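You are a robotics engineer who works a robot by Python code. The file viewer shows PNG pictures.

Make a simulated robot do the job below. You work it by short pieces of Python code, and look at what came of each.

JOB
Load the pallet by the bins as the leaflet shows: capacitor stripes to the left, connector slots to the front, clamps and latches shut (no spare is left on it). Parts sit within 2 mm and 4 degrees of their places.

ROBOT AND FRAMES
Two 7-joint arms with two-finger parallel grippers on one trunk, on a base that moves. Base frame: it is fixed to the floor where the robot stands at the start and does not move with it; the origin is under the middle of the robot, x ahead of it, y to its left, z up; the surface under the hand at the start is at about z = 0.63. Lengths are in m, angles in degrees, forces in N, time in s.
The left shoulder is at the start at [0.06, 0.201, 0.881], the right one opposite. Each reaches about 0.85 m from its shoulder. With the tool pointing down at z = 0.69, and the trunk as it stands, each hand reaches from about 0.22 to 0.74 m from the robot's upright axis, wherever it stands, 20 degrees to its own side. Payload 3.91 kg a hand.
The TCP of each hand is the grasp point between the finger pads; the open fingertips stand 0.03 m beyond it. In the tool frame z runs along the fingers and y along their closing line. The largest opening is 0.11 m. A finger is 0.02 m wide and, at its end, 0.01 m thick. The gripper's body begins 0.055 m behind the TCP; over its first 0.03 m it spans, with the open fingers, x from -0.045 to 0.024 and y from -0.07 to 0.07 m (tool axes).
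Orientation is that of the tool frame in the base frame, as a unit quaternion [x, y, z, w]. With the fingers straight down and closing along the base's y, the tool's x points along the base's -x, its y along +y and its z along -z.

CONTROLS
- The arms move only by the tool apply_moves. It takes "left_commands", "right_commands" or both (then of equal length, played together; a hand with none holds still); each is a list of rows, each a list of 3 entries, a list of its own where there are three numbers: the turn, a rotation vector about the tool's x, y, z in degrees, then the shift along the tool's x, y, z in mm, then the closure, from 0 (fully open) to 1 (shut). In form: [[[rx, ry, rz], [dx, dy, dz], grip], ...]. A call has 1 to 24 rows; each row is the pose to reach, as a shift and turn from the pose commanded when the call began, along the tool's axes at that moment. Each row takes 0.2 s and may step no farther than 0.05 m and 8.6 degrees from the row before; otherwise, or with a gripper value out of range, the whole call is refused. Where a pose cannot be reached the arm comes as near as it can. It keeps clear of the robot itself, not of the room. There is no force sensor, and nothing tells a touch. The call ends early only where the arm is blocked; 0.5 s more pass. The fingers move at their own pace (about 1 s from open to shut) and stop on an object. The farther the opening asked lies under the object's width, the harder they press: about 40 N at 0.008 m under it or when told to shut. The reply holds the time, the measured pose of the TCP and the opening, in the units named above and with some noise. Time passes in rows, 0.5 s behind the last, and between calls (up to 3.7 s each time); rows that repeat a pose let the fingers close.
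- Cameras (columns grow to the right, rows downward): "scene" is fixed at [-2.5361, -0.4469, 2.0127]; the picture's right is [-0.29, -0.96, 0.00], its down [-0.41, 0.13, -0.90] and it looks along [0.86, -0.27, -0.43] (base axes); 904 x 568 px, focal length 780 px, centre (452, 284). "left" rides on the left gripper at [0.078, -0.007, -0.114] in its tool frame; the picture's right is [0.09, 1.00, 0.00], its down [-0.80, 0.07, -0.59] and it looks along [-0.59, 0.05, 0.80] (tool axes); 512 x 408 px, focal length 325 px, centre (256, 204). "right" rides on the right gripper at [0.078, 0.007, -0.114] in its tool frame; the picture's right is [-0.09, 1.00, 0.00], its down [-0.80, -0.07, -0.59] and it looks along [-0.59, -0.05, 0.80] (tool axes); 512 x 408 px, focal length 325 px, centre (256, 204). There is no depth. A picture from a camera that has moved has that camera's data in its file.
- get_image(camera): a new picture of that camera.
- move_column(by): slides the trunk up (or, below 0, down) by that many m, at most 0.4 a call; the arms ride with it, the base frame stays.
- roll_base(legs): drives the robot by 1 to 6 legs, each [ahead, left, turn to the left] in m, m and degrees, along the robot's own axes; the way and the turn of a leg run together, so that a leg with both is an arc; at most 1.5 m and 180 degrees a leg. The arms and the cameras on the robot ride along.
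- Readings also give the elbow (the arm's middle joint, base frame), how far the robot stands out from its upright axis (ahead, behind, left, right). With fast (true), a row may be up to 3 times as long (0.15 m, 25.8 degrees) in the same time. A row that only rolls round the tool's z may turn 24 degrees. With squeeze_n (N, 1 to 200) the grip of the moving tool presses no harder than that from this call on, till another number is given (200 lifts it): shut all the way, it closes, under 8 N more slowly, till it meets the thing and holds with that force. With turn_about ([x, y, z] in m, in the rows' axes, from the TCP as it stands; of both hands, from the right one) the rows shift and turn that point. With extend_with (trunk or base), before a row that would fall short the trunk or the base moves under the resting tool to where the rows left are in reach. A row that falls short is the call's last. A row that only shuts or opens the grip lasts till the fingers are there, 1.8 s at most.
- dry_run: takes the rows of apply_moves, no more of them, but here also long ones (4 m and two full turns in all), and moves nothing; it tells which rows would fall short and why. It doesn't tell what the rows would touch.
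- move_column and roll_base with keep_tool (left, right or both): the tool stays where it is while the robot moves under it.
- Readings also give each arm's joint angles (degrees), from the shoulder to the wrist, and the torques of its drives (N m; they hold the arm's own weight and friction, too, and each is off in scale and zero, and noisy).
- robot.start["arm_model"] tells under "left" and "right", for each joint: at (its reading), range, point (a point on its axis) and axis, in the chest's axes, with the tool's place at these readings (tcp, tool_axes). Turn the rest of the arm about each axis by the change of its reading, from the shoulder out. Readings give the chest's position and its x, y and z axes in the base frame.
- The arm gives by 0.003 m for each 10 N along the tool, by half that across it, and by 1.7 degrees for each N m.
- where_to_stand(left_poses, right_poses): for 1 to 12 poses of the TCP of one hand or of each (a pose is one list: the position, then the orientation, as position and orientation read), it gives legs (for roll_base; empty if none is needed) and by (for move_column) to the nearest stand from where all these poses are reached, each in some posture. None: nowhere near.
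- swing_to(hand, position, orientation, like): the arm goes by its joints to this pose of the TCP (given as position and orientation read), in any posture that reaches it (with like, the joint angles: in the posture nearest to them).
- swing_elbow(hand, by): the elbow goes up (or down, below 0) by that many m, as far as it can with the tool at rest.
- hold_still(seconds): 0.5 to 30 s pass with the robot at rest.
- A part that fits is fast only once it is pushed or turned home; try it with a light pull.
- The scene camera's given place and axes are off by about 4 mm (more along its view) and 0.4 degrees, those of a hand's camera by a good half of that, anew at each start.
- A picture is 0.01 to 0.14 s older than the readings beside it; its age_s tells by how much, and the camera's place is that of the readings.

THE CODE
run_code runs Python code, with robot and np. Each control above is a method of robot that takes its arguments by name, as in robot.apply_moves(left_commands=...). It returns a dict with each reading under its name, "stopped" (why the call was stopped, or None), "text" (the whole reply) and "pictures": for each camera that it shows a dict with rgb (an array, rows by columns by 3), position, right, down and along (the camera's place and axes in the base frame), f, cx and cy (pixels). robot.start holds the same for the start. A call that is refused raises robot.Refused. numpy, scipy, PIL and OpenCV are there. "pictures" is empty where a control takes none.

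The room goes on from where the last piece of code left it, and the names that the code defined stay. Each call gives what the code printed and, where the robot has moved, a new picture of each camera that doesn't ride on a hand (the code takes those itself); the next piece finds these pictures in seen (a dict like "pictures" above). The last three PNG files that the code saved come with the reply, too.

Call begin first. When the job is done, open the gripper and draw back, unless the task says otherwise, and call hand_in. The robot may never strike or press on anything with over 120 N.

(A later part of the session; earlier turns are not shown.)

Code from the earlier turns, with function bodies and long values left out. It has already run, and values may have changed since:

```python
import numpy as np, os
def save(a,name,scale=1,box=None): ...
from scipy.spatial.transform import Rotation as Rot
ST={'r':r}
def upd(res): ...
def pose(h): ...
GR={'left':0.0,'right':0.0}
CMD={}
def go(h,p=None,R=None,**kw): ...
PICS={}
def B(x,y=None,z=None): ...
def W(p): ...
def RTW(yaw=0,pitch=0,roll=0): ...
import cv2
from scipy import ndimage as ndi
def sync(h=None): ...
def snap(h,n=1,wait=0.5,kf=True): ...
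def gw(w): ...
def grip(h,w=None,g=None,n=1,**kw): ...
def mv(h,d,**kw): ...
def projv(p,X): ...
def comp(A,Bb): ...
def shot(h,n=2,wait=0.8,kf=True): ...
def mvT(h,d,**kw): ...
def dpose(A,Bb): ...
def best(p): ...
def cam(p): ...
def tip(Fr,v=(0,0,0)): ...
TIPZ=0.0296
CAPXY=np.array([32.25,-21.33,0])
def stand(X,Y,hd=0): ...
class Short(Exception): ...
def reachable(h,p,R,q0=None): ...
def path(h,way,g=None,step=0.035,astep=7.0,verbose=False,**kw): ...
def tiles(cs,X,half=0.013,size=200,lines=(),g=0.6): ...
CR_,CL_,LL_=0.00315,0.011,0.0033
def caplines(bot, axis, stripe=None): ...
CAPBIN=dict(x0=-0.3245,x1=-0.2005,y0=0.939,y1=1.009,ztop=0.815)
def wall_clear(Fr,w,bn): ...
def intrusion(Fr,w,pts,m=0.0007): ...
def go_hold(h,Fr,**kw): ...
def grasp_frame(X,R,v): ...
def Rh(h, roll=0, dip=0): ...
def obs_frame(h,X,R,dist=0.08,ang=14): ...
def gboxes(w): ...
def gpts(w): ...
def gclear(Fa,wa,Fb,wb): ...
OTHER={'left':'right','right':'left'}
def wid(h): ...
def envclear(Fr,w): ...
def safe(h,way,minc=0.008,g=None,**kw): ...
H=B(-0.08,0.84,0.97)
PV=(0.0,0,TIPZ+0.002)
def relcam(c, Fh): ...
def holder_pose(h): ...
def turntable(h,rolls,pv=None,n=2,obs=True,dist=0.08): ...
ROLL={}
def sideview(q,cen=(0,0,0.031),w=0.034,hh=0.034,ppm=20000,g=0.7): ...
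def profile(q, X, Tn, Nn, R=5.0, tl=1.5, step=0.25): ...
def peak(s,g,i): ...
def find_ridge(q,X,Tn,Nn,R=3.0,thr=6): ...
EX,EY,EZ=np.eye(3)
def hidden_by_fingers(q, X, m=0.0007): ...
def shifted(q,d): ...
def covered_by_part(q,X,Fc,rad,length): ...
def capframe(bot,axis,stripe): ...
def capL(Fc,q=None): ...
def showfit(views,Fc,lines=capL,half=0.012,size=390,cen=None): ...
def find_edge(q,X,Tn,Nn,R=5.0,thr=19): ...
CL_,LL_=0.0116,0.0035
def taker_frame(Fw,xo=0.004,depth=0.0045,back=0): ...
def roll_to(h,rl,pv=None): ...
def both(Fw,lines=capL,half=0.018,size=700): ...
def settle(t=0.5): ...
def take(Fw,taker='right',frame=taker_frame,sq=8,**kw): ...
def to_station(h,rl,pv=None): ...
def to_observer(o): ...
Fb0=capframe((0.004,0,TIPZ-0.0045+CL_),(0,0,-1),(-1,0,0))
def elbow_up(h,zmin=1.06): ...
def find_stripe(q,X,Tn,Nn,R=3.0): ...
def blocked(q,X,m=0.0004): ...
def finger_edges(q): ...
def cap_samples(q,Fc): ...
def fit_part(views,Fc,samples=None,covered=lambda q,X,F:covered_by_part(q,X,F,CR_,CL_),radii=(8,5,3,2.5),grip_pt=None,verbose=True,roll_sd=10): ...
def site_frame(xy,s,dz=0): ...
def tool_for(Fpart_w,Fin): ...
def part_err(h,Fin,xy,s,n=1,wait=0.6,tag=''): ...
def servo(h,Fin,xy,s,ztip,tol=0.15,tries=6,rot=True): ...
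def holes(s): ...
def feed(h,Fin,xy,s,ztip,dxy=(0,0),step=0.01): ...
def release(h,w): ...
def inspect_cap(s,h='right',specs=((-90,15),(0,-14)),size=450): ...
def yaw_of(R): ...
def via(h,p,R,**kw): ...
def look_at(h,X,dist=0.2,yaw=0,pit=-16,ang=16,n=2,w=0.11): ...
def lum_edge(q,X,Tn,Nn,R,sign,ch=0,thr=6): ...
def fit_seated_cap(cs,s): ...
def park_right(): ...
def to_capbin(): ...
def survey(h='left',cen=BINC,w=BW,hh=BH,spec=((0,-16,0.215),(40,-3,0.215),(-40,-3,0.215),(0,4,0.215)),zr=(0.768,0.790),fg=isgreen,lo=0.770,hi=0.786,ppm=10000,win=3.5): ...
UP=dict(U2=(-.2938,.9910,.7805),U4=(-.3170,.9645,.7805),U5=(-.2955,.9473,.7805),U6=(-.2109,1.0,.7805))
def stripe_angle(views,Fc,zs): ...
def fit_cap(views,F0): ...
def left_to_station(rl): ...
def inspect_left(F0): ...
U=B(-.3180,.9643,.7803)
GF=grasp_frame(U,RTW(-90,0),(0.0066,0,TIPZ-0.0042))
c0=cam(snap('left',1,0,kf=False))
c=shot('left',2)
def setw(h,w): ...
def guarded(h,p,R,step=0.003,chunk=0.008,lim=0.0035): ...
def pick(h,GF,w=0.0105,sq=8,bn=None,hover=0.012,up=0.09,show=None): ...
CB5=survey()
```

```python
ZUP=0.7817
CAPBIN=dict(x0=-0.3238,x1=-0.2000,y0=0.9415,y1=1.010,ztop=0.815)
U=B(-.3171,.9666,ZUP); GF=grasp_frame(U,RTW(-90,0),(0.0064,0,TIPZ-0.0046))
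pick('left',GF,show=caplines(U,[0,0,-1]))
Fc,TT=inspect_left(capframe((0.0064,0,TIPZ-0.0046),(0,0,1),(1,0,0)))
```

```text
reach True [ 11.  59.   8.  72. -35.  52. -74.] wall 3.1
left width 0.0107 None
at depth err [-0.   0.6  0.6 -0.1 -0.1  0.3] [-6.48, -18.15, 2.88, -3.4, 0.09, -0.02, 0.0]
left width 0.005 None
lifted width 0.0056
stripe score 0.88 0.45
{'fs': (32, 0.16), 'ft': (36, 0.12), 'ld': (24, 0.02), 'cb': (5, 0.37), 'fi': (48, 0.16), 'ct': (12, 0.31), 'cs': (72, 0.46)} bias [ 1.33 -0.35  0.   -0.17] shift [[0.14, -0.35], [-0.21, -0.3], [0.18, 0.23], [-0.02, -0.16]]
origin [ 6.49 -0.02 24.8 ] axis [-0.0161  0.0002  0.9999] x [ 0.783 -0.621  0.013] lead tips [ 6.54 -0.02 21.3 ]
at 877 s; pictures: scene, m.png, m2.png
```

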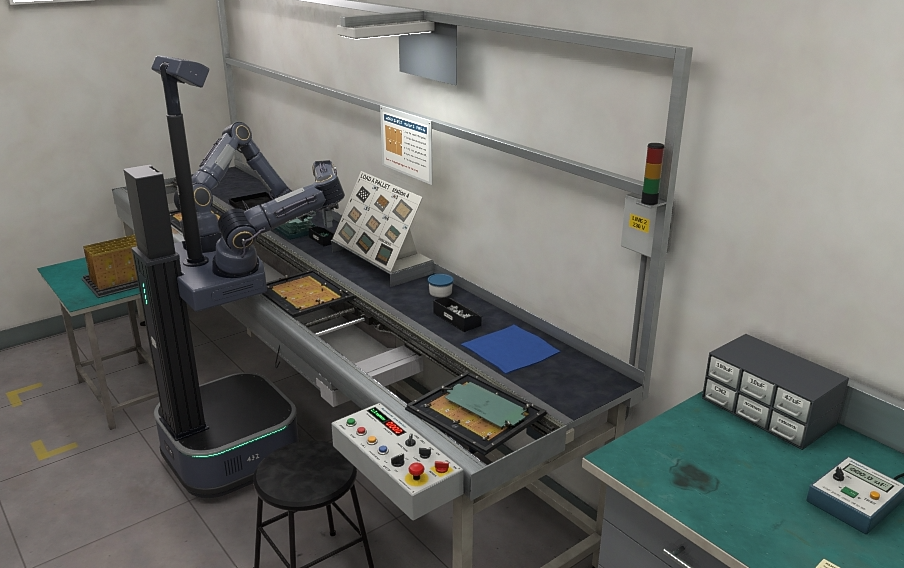

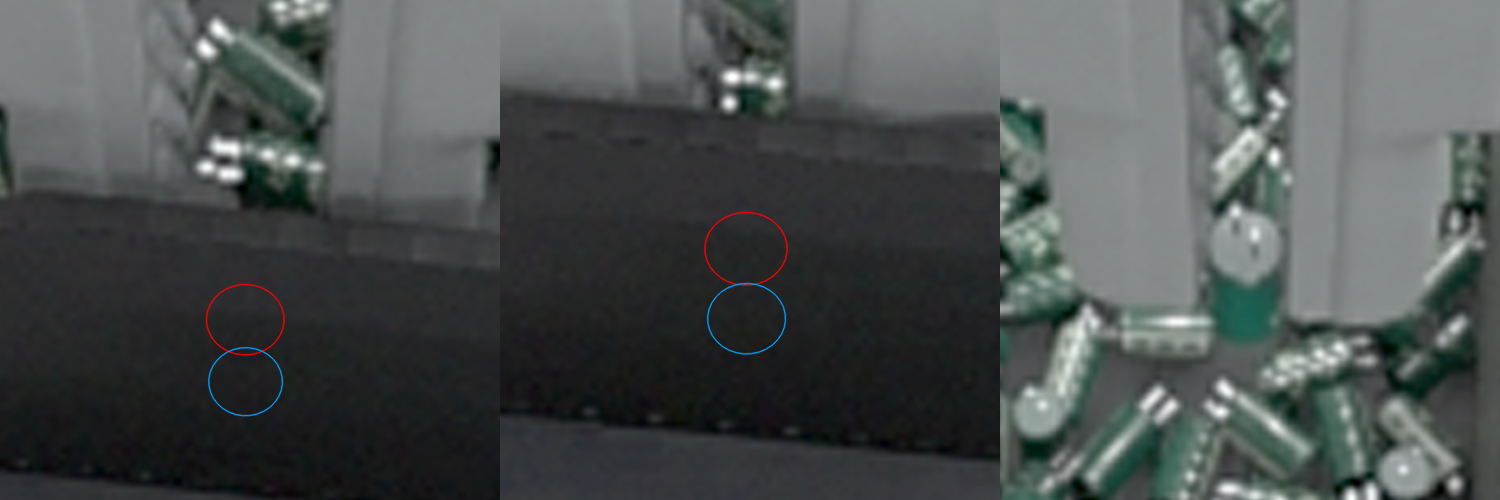

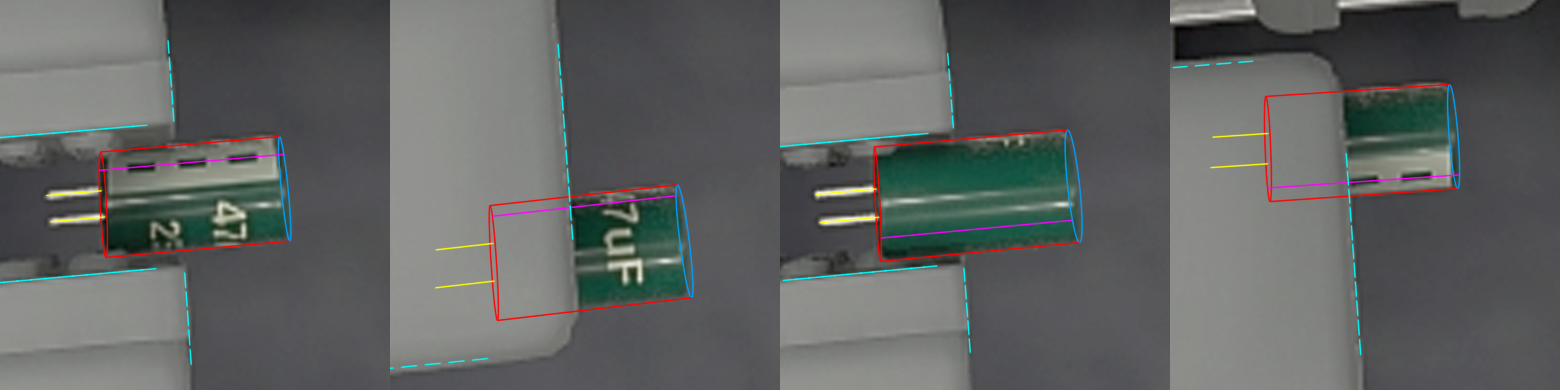

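```python
def wrap(a,lo): return (a-lo)%360+lo
def choose_rolls(Fc,xo_sign=1):
    x=Fc[1].apply(EX); phi=np.degrees(np.arctan2(x[1],x[0])); bestc=None
    for rB in np.arange(-20,140,5):
        r=wrap(-phi-rB,-200); cst=abs(rB-30)/60+max(0,r-40)/25+max(0,-120-r)/25+(100 if not -165<r<105 else 0)
        if bestc is None or cst<bestc[0]: bestc=(cst,r,rB)
    return bestc[1:]
def approach(Fc,frame=taker_frame,lines=capL,w=0.012,**kw):
    r,rB=choose_rolls(Fc); print('rolls',r,rB)
    safe('right',[(CMD['right'][0]+B(0.1,-0.02,0.03),CMD['right'][1])]); setw('right',w)
    roll_to('left',r); elbow_up('left'); Fw=comp(best(snap('left')),Fc)
    safe('right',[grasp_frame(H+B(0.1,0,0),Rh('right',0,30),PV),grasp_frame(H+B(0.08,0,0),Rh('right',rB/2,10),PV),frame(Fw,back=0.05,**kw)],step=0.025); elbow_up('right'); snap('right')
    safe('right',[frame(Fw,back=0.025,**kw)],step=0.012); snap('right')
    safe('right',[frame(Fw,back=0.007,**kw)],minc=0.004,step=0.006); ROLL['right']=rB
    both(Fw,lines,size=600); return Fw
def take(Fw,taker='right',frame=taker_frame,sq=8,**kw):
    giver=OTHER[taker]
    safe(taker,[frame(Fw,back=0.0,**kw)],minc=0.0007,step=0.002); settle()
    grip(taker,g=1,squeeze_n=sq); settle(0.8); w=ST['r'][taker+'_width']
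    if not 0.004<w<0.0075: print('bad width',w); raise Short()
    grip(giver,0.0125); settle(); print('giver open',ST['r'][giver+'_width'])
    if ST['r'][giver+'_width']<0.010: raise Short()
    mvT(giver,(0,0,-12),step=0.004); mvT(giver,(0,0,-50),step=0.02); setw(giver,0.014); print('held',ST['r'][taker+'_width'])
def inspect_right(F0,rolls=(163.4,118,73.4,28,-16.6,-106.6),fit=None,lines=capL):
    to_station('right',ROLL['right']); elbow_up('right'); to_observer('left'); TT=[]
    for rl in rolls: TT+=turntable('right',[rl],obs=False); elbow_up('right',1.0)
    F,TV=(fit or fit_part)(TT,F0); a=showfit(TV,F,lines,cen=np.array([F[0][0]/2,0,0.033]),size=260); save(a,'m2.png'); return F,TT
Fw=approach(Fc); take(Fw)
Fb,TTb=inspect_right(Fb0)
```

```text
rolls 8.412386712425842 30
right width 0.0119 None
right elbow [0.4138 0.6212 1.0413] None
right width 0.0054 None
left width 0.0125 None
giver open 0.0125
left width 0.0174 None
held 0.0054
right elbow [0.3345 0.6861 1.1794] None
{'fs': (32, 0.17), 'ft': (30, 0.38), 'ld': (60, 0.09), 'st': (24, 0.04), 'cb': (32, 0.35), 'fi': (48, 0.18), 'ct': (2, 1.27), 'cs': (108, 0.22)} bias [ 3.08 -0.04 -0.27 -1.23] shift [[1.68, 0.34], [1.17, 0.55], [1.18, 0.82], [0.86, 0.9], [0.91, 0.33], [1.08, 0.71]]
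origin [ 3.33  0.04 35.69] axis [-0.002  -0.0043 -1.    ] x [ 1.     0.002 -0.002] lead tips [ 3.34  0.06 39.19]
at 928 s; pictures: scene, m.png, m2.png
```

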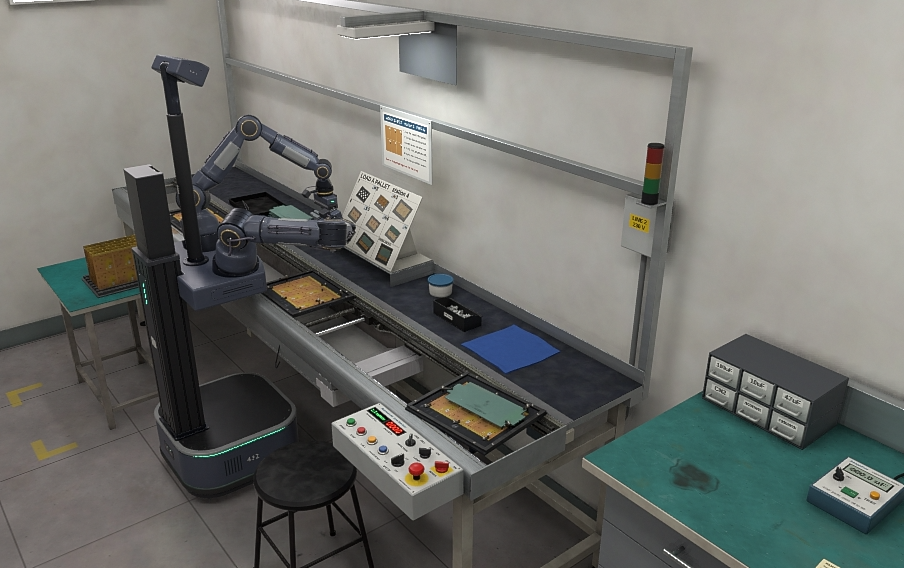

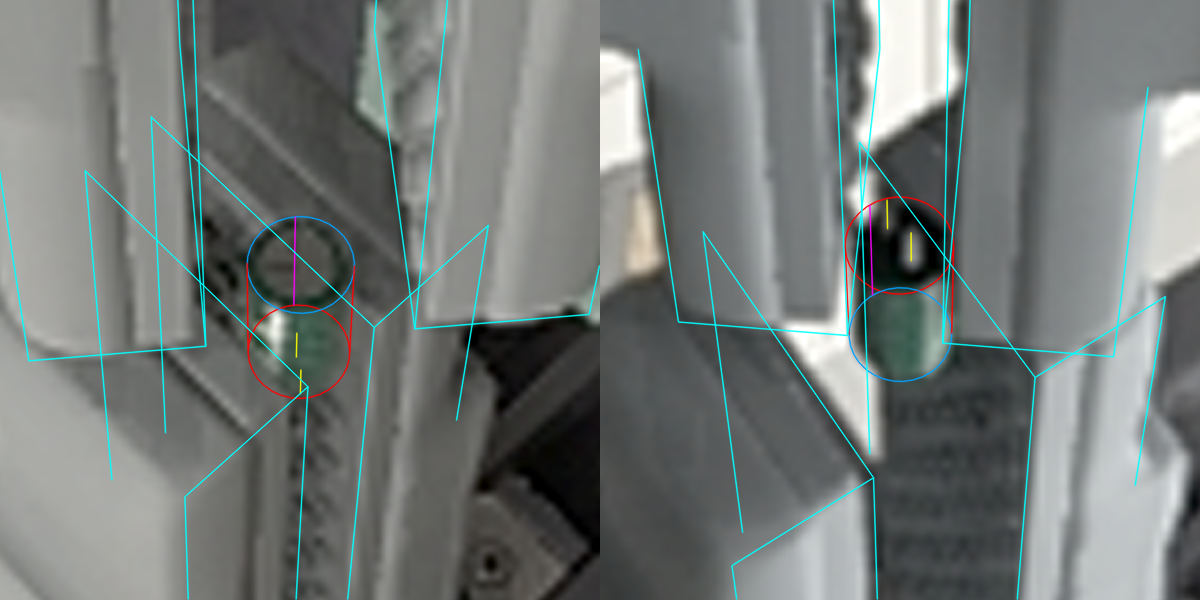

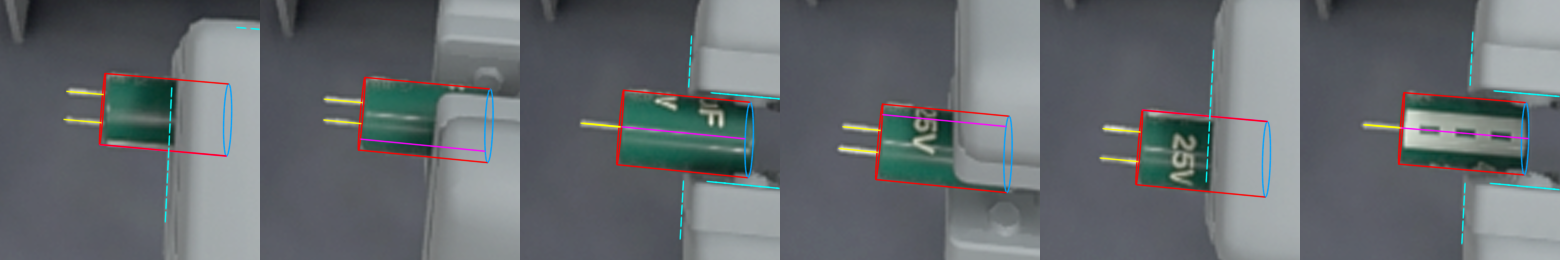

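```python
import inspect
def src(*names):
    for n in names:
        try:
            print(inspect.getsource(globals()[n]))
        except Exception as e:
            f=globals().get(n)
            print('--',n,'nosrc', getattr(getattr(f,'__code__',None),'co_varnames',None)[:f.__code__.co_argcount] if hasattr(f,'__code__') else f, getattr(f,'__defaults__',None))
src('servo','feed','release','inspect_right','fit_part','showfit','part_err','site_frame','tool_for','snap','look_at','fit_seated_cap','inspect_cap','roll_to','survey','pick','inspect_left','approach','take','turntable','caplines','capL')
print(Fb)
print(CMD, GR, ROLL)
```

```text
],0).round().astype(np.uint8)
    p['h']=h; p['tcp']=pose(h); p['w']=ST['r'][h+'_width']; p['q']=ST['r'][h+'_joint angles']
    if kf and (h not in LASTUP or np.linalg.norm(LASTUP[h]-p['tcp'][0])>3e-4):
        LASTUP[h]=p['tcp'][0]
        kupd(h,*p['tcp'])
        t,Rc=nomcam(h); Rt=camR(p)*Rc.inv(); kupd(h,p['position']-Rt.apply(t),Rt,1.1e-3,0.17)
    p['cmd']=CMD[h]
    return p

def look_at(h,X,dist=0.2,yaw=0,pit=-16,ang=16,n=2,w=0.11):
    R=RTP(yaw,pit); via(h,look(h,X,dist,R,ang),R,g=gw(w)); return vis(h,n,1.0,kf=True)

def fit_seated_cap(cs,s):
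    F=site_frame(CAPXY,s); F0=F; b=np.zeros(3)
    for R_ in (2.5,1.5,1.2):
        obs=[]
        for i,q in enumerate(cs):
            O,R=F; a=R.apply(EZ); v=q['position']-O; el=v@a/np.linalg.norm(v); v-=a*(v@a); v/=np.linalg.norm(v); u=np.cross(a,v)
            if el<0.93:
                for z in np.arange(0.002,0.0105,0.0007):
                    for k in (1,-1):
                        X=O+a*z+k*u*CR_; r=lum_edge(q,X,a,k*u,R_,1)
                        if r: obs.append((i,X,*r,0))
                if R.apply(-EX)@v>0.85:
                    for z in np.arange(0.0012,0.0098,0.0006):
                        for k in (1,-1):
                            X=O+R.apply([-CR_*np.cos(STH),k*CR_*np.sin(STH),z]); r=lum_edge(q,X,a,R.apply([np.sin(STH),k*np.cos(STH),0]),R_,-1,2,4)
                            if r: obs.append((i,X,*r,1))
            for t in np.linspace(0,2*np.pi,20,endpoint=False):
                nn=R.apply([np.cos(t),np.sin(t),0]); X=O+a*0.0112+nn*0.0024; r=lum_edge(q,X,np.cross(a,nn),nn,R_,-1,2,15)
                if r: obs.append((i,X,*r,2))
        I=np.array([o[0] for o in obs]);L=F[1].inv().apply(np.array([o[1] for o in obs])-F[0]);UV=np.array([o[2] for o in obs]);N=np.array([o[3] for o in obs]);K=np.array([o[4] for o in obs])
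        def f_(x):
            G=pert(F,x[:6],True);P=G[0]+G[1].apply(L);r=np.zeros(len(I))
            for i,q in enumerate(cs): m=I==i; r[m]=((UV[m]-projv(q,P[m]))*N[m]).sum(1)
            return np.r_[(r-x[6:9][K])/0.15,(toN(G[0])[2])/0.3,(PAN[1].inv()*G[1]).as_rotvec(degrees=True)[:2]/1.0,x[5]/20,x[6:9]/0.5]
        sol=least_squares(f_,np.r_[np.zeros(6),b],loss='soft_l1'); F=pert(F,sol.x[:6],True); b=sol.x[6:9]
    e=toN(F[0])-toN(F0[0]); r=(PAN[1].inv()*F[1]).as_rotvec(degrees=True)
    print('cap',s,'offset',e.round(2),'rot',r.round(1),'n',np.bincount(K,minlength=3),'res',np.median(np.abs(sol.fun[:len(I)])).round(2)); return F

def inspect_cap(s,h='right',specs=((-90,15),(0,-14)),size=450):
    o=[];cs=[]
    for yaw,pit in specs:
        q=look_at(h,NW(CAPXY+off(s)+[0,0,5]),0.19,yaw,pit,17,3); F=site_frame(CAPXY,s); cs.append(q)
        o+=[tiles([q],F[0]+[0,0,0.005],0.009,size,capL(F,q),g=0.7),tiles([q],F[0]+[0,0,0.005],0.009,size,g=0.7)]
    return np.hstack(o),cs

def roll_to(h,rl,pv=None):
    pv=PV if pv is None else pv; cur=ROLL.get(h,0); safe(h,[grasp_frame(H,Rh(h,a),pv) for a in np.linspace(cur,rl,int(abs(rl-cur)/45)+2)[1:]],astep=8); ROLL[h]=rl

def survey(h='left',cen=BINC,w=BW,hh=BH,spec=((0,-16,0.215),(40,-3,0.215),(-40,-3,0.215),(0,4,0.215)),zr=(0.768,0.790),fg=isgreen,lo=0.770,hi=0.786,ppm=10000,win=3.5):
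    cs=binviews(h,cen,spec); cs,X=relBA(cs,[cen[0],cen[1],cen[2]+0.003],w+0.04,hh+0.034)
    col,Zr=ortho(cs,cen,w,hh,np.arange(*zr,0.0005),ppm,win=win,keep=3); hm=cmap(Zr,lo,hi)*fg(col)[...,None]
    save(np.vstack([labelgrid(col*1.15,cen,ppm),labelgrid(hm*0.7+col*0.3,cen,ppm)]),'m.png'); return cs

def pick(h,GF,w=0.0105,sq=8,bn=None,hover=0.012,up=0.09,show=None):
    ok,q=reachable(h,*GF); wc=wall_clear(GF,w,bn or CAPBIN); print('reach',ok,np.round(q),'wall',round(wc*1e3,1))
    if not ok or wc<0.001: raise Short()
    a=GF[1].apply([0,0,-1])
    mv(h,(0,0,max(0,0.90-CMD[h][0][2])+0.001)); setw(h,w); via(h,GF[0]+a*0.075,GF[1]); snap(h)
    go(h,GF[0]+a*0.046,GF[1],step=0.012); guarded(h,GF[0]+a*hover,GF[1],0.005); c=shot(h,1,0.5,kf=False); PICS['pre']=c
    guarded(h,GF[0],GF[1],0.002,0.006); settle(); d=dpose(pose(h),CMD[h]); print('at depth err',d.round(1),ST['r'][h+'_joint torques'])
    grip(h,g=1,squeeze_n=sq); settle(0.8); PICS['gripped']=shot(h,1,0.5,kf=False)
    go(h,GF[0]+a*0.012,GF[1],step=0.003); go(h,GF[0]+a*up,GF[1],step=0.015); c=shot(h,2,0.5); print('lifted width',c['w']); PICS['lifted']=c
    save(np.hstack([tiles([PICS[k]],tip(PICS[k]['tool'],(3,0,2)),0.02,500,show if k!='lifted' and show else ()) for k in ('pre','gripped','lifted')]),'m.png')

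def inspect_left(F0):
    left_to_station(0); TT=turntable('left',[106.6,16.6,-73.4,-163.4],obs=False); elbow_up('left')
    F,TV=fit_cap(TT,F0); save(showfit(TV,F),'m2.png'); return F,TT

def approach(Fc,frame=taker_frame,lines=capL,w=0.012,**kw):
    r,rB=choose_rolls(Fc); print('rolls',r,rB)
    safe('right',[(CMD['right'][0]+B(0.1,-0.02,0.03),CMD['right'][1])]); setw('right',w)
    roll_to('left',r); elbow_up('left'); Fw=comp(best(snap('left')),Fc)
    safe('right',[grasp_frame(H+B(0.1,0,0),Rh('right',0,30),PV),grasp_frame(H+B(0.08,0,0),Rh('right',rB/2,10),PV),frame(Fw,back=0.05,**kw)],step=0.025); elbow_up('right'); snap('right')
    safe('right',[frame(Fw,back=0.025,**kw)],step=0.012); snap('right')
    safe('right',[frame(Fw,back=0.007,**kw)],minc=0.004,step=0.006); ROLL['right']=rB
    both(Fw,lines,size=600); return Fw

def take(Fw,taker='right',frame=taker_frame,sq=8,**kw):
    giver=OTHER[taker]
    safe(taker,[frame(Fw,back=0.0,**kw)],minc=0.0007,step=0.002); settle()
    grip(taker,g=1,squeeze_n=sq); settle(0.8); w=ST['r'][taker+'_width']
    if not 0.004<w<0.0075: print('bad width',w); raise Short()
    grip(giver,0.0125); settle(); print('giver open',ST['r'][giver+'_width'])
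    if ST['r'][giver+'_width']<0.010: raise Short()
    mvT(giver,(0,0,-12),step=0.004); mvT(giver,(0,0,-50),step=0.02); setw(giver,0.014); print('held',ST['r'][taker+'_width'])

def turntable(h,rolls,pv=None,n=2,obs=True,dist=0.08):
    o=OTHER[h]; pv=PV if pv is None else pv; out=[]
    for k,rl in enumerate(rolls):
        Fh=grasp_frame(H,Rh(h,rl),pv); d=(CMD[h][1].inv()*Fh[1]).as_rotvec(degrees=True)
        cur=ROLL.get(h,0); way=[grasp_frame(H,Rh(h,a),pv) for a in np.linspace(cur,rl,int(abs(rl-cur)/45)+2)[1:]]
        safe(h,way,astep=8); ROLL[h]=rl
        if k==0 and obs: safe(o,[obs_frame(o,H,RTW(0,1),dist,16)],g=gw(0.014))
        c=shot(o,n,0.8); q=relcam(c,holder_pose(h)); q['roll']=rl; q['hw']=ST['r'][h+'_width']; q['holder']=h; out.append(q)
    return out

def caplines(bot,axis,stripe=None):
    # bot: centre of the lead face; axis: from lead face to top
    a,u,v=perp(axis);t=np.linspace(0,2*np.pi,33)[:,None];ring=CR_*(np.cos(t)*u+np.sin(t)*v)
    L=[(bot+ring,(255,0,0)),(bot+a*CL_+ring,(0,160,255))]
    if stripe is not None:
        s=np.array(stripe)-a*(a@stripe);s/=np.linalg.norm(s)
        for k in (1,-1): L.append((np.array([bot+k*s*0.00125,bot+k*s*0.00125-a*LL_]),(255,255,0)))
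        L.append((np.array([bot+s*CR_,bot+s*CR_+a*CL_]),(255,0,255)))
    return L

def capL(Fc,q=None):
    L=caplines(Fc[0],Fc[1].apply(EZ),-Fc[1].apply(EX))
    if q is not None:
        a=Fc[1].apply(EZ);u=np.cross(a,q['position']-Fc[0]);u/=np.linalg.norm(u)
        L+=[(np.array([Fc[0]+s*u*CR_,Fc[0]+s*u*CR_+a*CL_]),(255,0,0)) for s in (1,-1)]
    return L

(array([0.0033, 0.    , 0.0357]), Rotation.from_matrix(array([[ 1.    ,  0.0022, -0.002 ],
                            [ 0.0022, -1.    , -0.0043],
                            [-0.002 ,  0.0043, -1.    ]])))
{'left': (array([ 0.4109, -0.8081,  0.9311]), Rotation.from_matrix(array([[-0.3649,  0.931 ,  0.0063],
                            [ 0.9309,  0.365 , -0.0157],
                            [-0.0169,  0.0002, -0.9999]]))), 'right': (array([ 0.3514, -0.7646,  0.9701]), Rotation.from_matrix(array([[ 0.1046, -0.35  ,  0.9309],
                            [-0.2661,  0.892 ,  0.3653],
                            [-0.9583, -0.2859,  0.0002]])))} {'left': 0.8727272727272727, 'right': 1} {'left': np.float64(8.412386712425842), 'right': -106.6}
at 928 s; pictures: none, as the robot has not moved
```

```python
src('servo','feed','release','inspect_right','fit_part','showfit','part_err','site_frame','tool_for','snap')
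save(showfit(TTb,Fb),'m2.png')
c=shot('right',2,0.5)
Fw=comp(c['tool'],Fb)
save(np.hstack([tiles([c],Fw[0],0.012,600,capL(Fw,c)),tiles([c],Fw[0],0.012,600)]),'m.png')
```

```text
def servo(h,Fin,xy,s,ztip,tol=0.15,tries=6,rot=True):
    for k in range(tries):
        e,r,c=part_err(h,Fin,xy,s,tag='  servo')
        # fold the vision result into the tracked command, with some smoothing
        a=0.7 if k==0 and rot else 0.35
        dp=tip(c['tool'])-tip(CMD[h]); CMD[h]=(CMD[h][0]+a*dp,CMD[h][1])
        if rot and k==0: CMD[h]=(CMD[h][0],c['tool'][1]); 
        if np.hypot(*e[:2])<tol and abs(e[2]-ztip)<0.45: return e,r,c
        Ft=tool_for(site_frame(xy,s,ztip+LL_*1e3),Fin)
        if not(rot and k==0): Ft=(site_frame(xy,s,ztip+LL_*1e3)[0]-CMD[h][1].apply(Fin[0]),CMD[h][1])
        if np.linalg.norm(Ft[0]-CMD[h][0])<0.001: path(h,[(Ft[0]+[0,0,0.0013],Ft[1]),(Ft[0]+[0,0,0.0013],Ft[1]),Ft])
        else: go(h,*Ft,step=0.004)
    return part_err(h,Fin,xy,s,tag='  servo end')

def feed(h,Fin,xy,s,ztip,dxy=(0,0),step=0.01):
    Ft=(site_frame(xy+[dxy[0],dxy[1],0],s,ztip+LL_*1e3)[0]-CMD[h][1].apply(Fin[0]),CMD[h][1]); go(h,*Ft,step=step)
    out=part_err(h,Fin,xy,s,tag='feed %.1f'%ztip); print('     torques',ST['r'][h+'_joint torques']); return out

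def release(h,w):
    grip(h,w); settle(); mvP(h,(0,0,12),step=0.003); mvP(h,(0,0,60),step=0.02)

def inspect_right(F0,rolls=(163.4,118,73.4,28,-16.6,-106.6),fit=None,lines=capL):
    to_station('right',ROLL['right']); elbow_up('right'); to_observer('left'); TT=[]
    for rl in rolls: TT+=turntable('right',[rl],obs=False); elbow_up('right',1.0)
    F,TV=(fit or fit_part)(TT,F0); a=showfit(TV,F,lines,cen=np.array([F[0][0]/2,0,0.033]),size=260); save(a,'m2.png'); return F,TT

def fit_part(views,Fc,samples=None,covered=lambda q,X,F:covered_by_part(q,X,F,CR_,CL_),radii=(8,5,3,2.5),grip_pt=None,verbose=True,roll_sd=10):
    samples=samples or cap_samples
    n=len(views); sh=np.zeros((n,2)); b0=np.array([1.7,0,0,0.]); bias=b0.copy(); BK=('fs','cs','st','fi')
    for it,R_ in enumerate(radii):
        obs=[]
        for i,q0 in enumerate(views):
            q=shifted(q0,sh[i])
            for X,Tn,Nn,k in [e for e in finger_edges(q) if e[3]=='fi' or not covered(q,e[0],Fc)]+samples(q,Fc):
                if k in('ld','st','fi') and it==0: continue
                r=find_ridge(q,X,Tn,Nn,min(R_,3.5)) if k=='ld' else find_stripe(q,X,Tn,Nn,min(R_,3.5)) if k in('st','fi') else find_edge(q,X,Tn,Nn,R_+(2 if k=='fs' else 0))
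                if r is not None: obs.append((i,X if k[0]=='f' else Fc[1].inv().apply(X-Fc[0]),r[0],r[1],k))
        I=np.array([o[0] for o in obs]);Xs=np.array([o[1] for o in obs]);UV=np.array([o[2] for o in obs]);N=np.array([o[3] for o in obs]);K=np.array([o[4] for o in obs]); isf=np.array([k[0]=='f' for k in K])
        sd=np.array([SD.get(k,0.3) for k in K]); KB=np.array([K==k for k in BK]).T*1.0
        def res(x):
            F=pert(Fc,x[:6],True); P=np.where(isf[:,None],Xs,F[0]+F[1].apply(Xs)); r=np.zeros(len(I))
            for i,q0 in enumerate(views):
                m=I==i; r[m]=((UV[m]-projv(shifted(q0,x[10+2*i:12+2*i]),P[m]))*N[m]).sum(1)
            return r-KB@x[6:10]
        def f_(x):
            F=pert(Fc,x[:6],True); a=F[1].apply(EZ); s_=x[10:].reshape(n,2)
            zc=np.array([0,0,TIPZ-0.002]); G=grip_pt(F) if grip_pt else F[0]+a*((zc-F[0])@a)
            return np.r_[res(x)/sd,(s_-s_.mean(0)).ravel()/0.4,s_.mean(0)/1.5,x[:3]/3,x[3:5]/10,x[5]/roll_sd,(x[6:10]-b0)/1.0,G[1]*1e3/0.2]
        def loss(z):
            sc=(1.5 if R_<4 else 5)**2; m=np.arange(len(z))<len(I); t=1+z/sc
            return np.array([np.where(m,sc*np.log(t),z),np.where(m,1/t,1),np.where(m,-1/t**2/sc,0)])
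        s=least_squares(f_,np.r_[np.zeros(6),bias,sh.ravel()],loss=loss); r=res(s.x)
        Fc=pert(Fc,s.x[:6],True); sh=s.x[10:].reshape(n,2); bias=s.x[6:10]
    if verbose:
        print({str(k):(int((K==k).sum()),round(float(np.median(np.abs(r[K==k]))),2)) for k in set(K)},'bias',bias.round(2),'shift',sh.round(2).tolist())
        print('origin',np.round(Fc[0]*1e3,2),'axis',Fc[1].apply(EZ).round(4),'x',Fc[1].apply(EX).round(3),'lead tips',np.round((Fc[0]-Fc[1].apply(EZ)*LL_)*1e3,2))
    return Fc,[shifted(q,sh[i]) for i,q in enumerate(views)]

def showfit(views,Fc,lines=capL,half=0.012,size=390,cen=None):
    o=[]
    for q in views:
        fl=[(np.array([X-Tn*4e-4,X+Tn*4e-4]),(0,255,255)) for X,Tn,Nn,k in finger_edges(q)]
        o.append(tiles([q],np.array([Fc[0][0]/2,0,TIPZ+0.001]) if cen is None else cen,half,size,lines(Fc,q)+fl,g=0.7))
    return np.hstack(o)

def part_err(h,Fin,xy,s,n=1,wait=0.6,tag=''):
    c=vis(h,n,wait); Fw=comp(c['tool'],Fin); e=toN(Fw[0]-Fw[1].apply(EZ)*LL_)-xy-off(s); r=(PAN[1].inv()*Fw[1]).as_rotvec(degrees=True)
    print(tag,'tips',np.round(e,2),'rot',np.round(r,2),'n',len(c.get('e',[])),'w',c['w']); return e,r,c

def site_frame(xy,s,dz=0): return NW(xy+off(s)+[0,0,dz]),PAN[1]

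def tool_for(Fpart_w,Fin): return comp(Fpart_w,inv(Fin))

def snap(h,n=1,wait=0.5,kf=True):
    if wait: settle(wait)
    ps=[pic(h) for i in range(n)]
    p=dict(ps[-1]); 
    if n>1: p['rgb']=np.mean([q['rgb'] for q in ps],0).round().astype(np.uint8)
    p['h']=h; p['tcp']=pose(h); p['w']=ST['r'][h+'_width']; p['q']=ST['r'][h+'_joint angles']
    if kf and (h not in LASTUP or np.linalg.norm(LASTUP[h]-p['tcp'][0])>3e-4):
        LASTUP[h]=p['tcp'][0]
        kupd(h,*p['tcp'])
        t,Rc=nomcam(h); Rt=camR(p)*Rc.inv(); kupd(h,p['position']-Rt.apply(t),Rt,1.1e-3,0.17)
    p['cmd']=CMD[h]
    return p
at 928 s; pictures: scene, m.png
```

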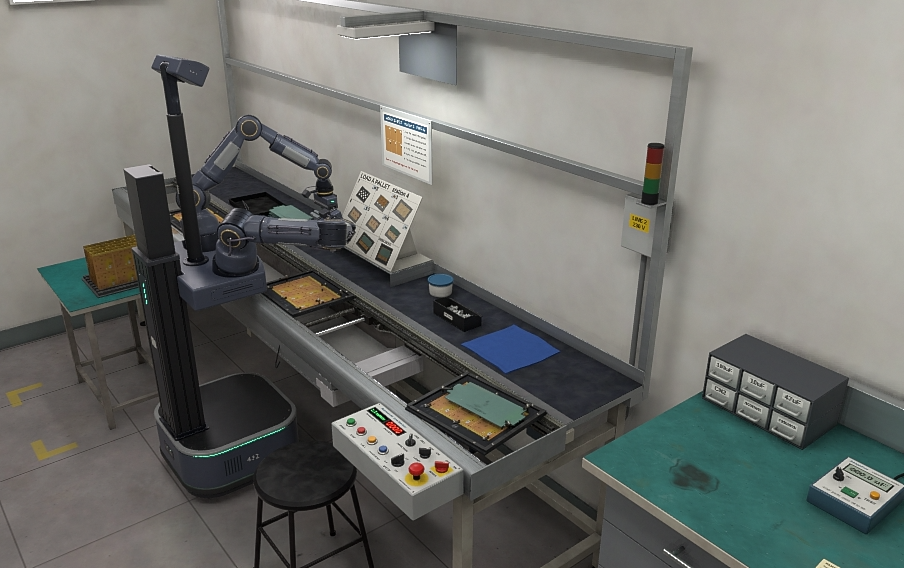

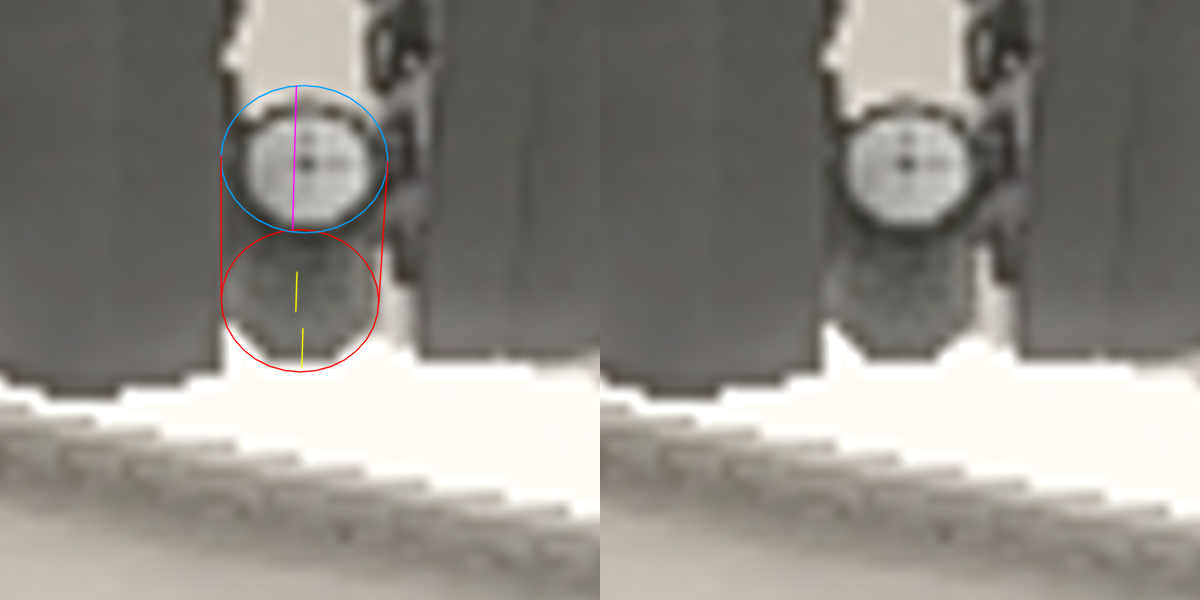

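```python
a=showfit(TTb,Fb,capL,cen=np.array([Fb[0][0]/2,0,0.033]),size=400)
save(np.vstack([a[:,:1200],a[:,1200:]]),'m2.png')
def leave_station():
    Fo=CMD['left']; safe('left',[(Fo[0]+B(-0.15,-0.05,0.08),Fo[1]),(B(-0.32,0.78,1.02),RTW(0,0))],g=0); roll_to('right',16.6)
    safe('right',[(H+B(0.12,-0.02,0.02),Rh('right',0,35)),(B(0.12,0.82,0.95),RTW(90,0))],step=0.025); elbow_up('right',1.15); stand(0.0,0.26)
leave_station()
S=(-1,1)
go('right',*tool_for(site_frame(CAPXY,S,60),Fb),step=0.02); snap('right')
go('right',*tool_for(site_frame(CAPXY,S,20),Fb),step=0.02)
e,r,c=part_err('right',Fb,CAPXY,S)
Fw=comp(c['tool'],Fb)
save(np.hstack([tiles([c],Fw[0],0.03,600,capL(Fw,c)+capL(site_frame(CAPXY,S))),tiles([c],Fw[0],0.012,600,capL(Fw,c))]),'m.png')
```

```text
base [ 0.0023  0.2645 -0.5   ] None
 tips [ 1.86  0.05 16.44] rot [ 0.26 -0.22 -0.13] n 61 w 0.0054
at 947 s; pictures: scene, m2.png, m.png
```

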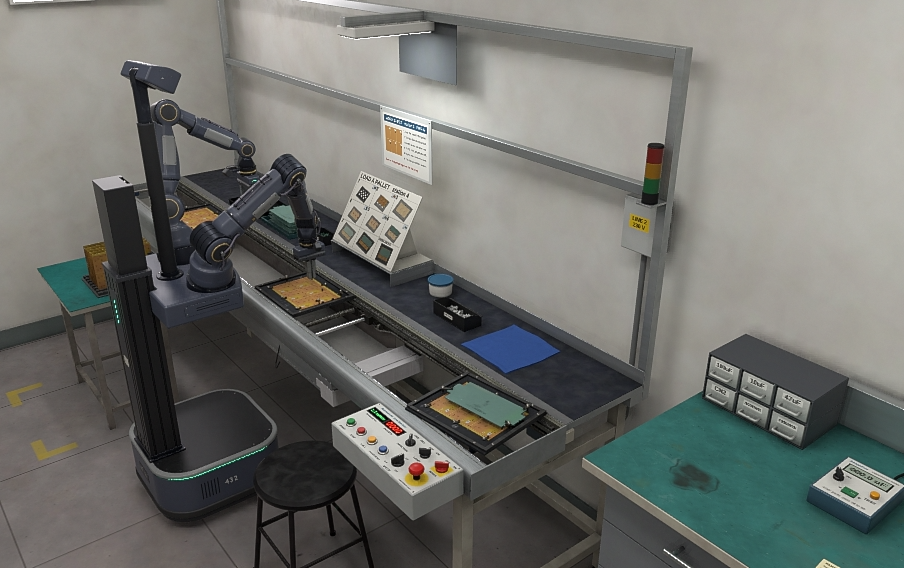

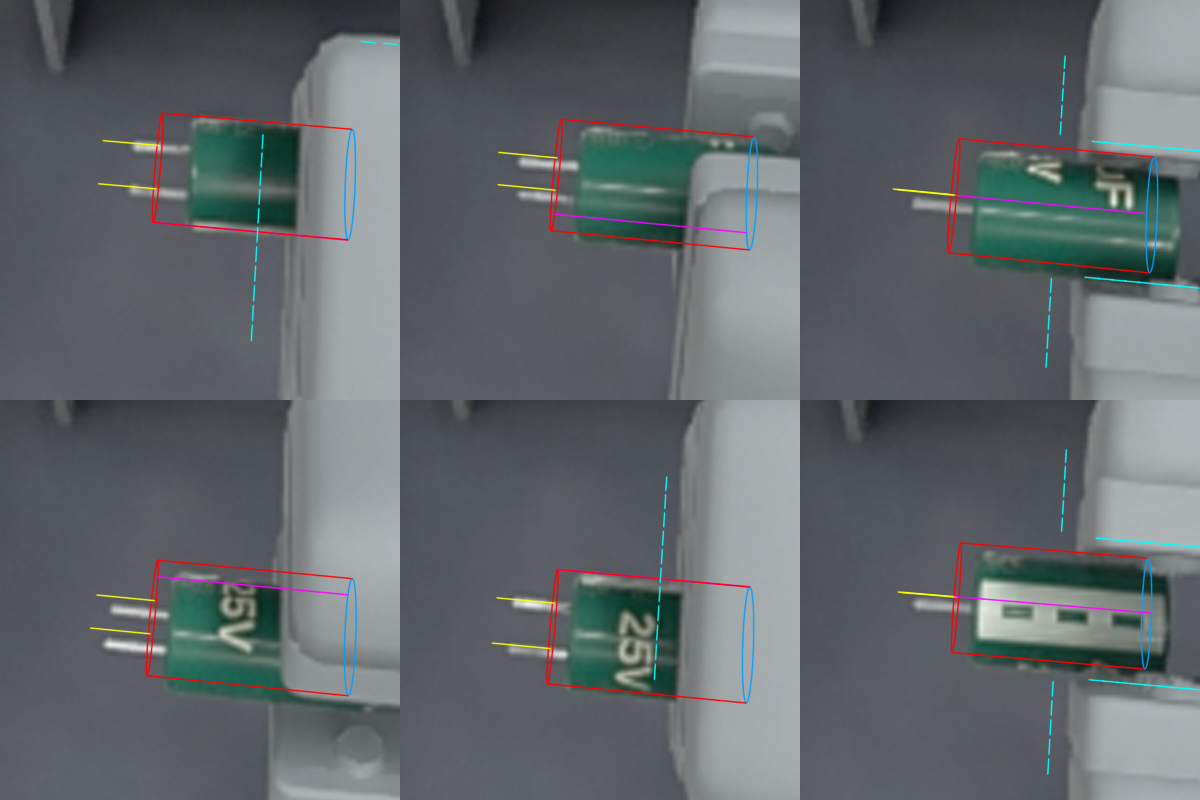

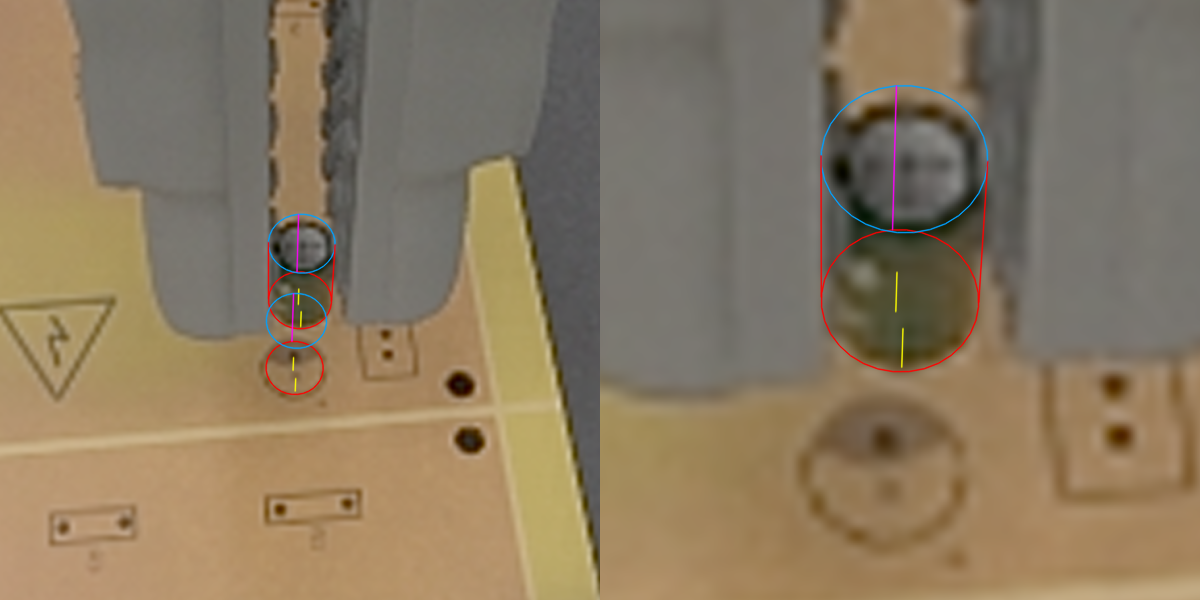

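```python
Fb2,TV=fit_part(TTb,Fb)
a=showfit(TV,Fb2,capL,cen=np.array([Fb[0][0]/2,0,0.033]),size=400)
save(np.vstack([a[:,:1200],a[:,1200:]]),'m2.png')
Fb=Fb2
e,r,c=servo('right',Fb,CAPXY,S,2.0,0.2)
e,r,c=servo('right',Fb,CAPXY,S,0.8,0.18,rot=False)
Fw=comp(c['tool'],Fb)
save(np.hstack([tiles([c],Fw[0],0.03,600,capL(Fw,c)+capL(site_frame(CAPXY,S))),tiles([c],Fw[0],0.012,600,capL(Fw,c))]),'m.png')
```

```text
{'fs': (32, 0.11), 'ft': (30, 0.45), 'ld': (60, 0.09), 'st': (24, 0.04), 'cb': (32, 0.23), 'fi': (48, 0.18), 'ct': (2, 1.3), 'cs': (106, 0.22)} bias [ 3.1  -0.04 -0.27 -1.23] shift [[1.82, 0.36], [1.18, 0.54], [1.19, 0.82], [0.87, 0.91], [0.92, 0.33], [1.06, 0.7]]
origin [ 3.32  0.04 35.7 ] axis [-0.0011 -0.0045 -1.    ] x [ 1.     0.002 -0.001] lead tips [ 3.33  0.06 39.2 ]
  servo tips [ 1.85  0.06 16.44] rot [ 0.24 -0.17 -0.1 ] n 61 w 0.0054
  servo tips [0.15 0.1  2.62] rot [-0.1  -0.07  0.24] n 55 w 0.0054
  servo tips [-0.31  0.3   2.34] rot [-0.09 -0.05  0.24] n 55 w 0.0054
  servo tips [-0.35 -0.77  2.23] rot [-0.09 -0.07  0.24] n 55 w 0.0054
  servo tips [-0.16  0.22  1.98] rot [-0.1  -0.09  0.24] n 55 w 0.0054
  servo tips [-0.51 -1.04  1.71] rot [-0.1  -0.08  0.25] n 55 w 0.0054
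  servo end tips [0.18 0.16 1.97] rot [-0.08 -0.06  0.23] n 55 w 0.0054
  servo tips [0.18 0.16 2.  ] rot [-0.07 -0.07  0.23] n 55 w 0.0054
  servo tips [-0.28  0.37  0.63] rot [-0.1  -0.08  0.24] n 54 w 0.0054
  servo tips [0.06 0.01 1.35] rot [-0.1  -0.09  0.24] n 55 w 0.0054
  servo tips [ 0.04 -0.02  1.36] rot [-0.09 -0.07  0.23] n 54 w 0.0054
  servo tips [ 0.05 -0.02  1.35] rot [-0.1  -0.08  0.24] n 55 w 0.0054
  servo tips [0.15 0.51 0.41] rot [-0.1  -0.08  0.24] n 54 w 0.0054
  servo end tips [0.5  0.13 1.24] rot [-0.1  -0.06  0.24] n 55 w 0.0054
at 965 s; pictures: scene, m2.png, m.png
```

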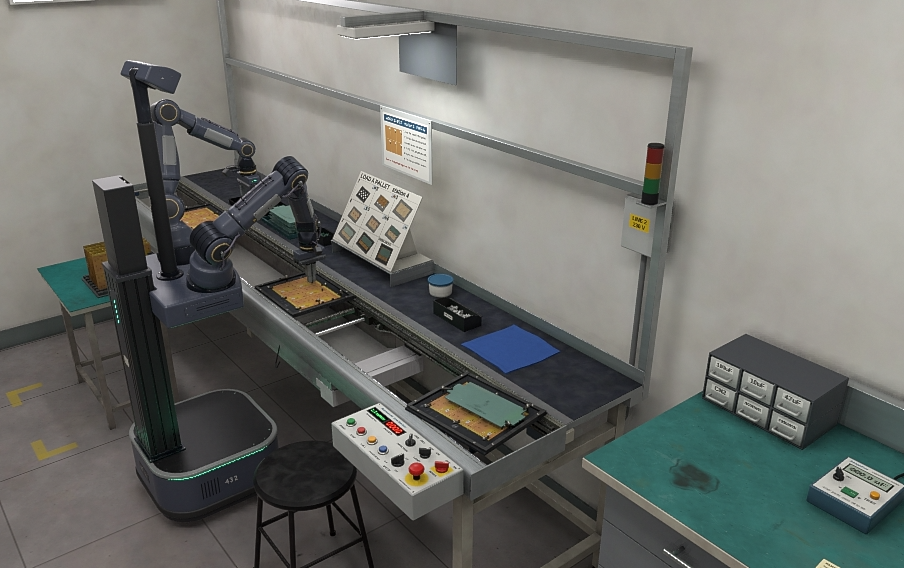

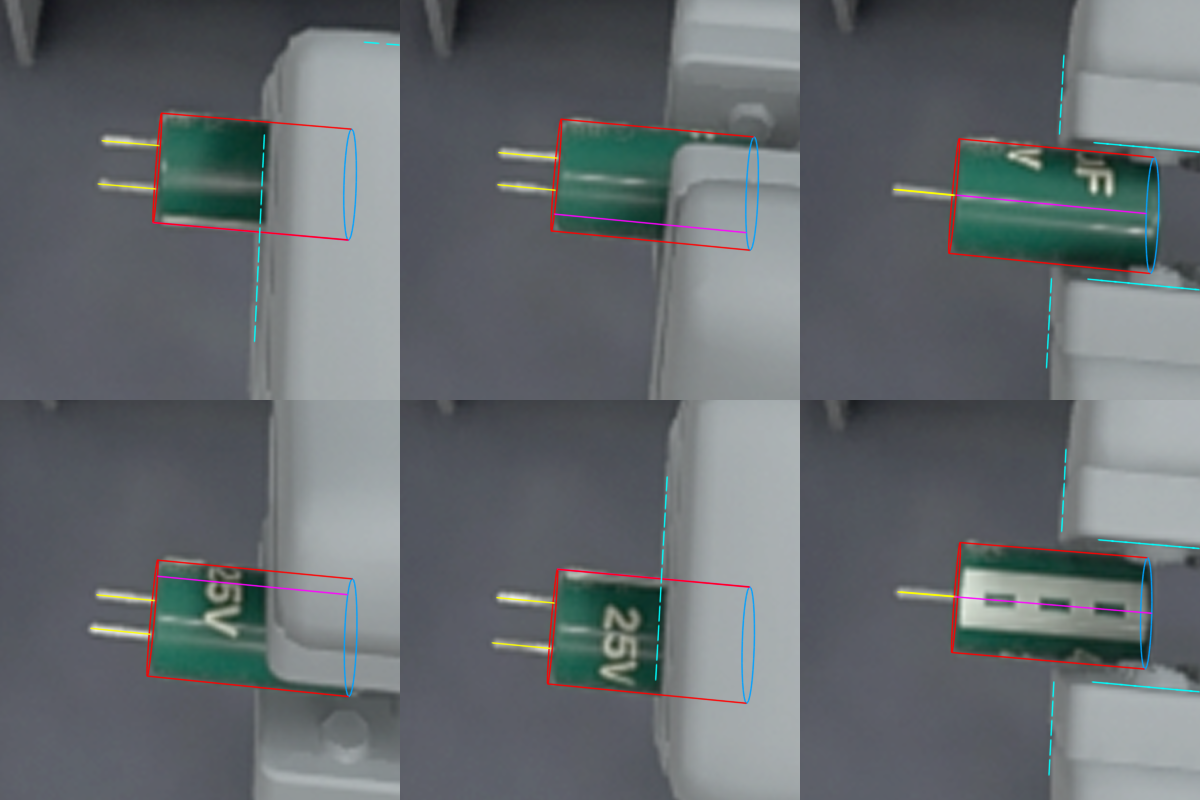

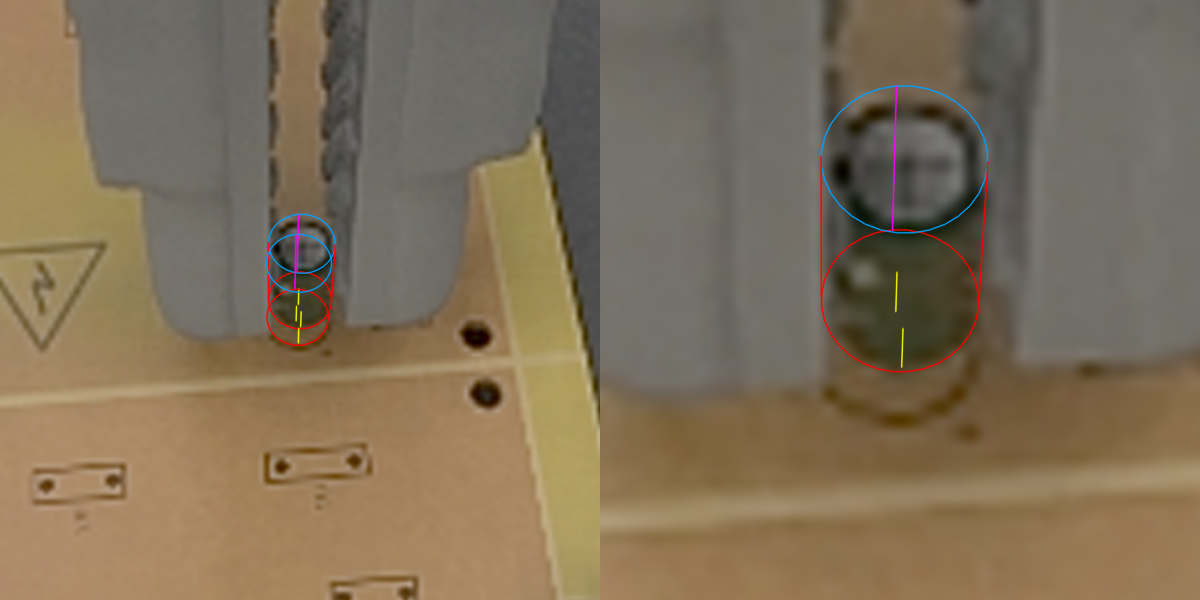

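```python
def lineup(h,Fin,xy,s,ztip=0.7,tol=0.2,tries=10,zmax=1.4):
    for k in range(tries):
        e,r,c=part_err(h,Fin,xy,s,tag='  lineup')
        if np.hypot(*e[:2])<tol and 0.0<e[2]<zmax: 
            return e,r,c
        dp=tip(c['tool'])-tip(CMD[h]); CMD[h]=(CMD[h][0]+0.25*dp,CMD[h][1])
        Ft=(site_frame(xy,s,ztip+LL_*1e3)[0]-CMD[h][1].apply(Fin[0]),CMD[h][1])
        path(h,[(Ft[0]+[0,0,0.0015],Ft[1]),(Ft[0]+[0,0,0.0015],Ft[1]),Ft])
    return part_err(h,Fin,xy,s,tag='  lineup end')
e,r,c=lineup('right',Fb,CAPXY,S)
if np.hypot(*e[:2])<0.25:
    e,r,c=feed('right',Fb,CAPXY,S,-0.9)
Fw=comp(c['tool'],Fb)
save(np.hstack([tiles([c],Fw[0],0.012,600),tiles([c],Fw[0],0.012,600,capL(Fw,c))]),'m.png')
```

```text
lineup tips [0.5  0.14 1.26] rot [-0.09 -0.06  0.24] n 55 w 0.0054
  lineup tips [-0.12 -0.21  0.33] rot [-0.09 -0.05  0.24] n 54 w 0.0054
  lineup tips [ 0.79 -0.34  0.46] rot [-0.09 -0.06  0.23] n 55 w 0.0054
  lineup tips [0.04 0.29 0.4 ] rot [-0.1  -0.07  0.24] n 54 w 0.0054
  lineup tips [ 0.24 -0.1   0.22] rot [-0.08 -0.04  0.25] n 54 w 0.0054
  lineup tips [-0.31 -0.41  0.38] rot [-0.07 -0.07  0.25] n 54 w 0.0054
  lineup tips [-0.25 -0.04  0.45] rot [-0.09 -0.06  0.25] n 54 w 0.0054
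  lineup tips [ 0.1  -0.44  1.22] rot [-0.12 -0.09  0.26] n 55 w 0.0054
  lineup tips [ 0.17 -0.06  0.79] rot [-0.08 -0.06  0.25] n 55 w 0.0054
feed -0.9 tips [0.47 0.11 0.3 ] rot [-0.06 -0.05  0.25] n 54 w 0.0054
     torques [-7.22, -15.68, 1.17, -3.88, -0.09, -0.18, -0.08]
at 979 s; pictures: scene, m.png
```

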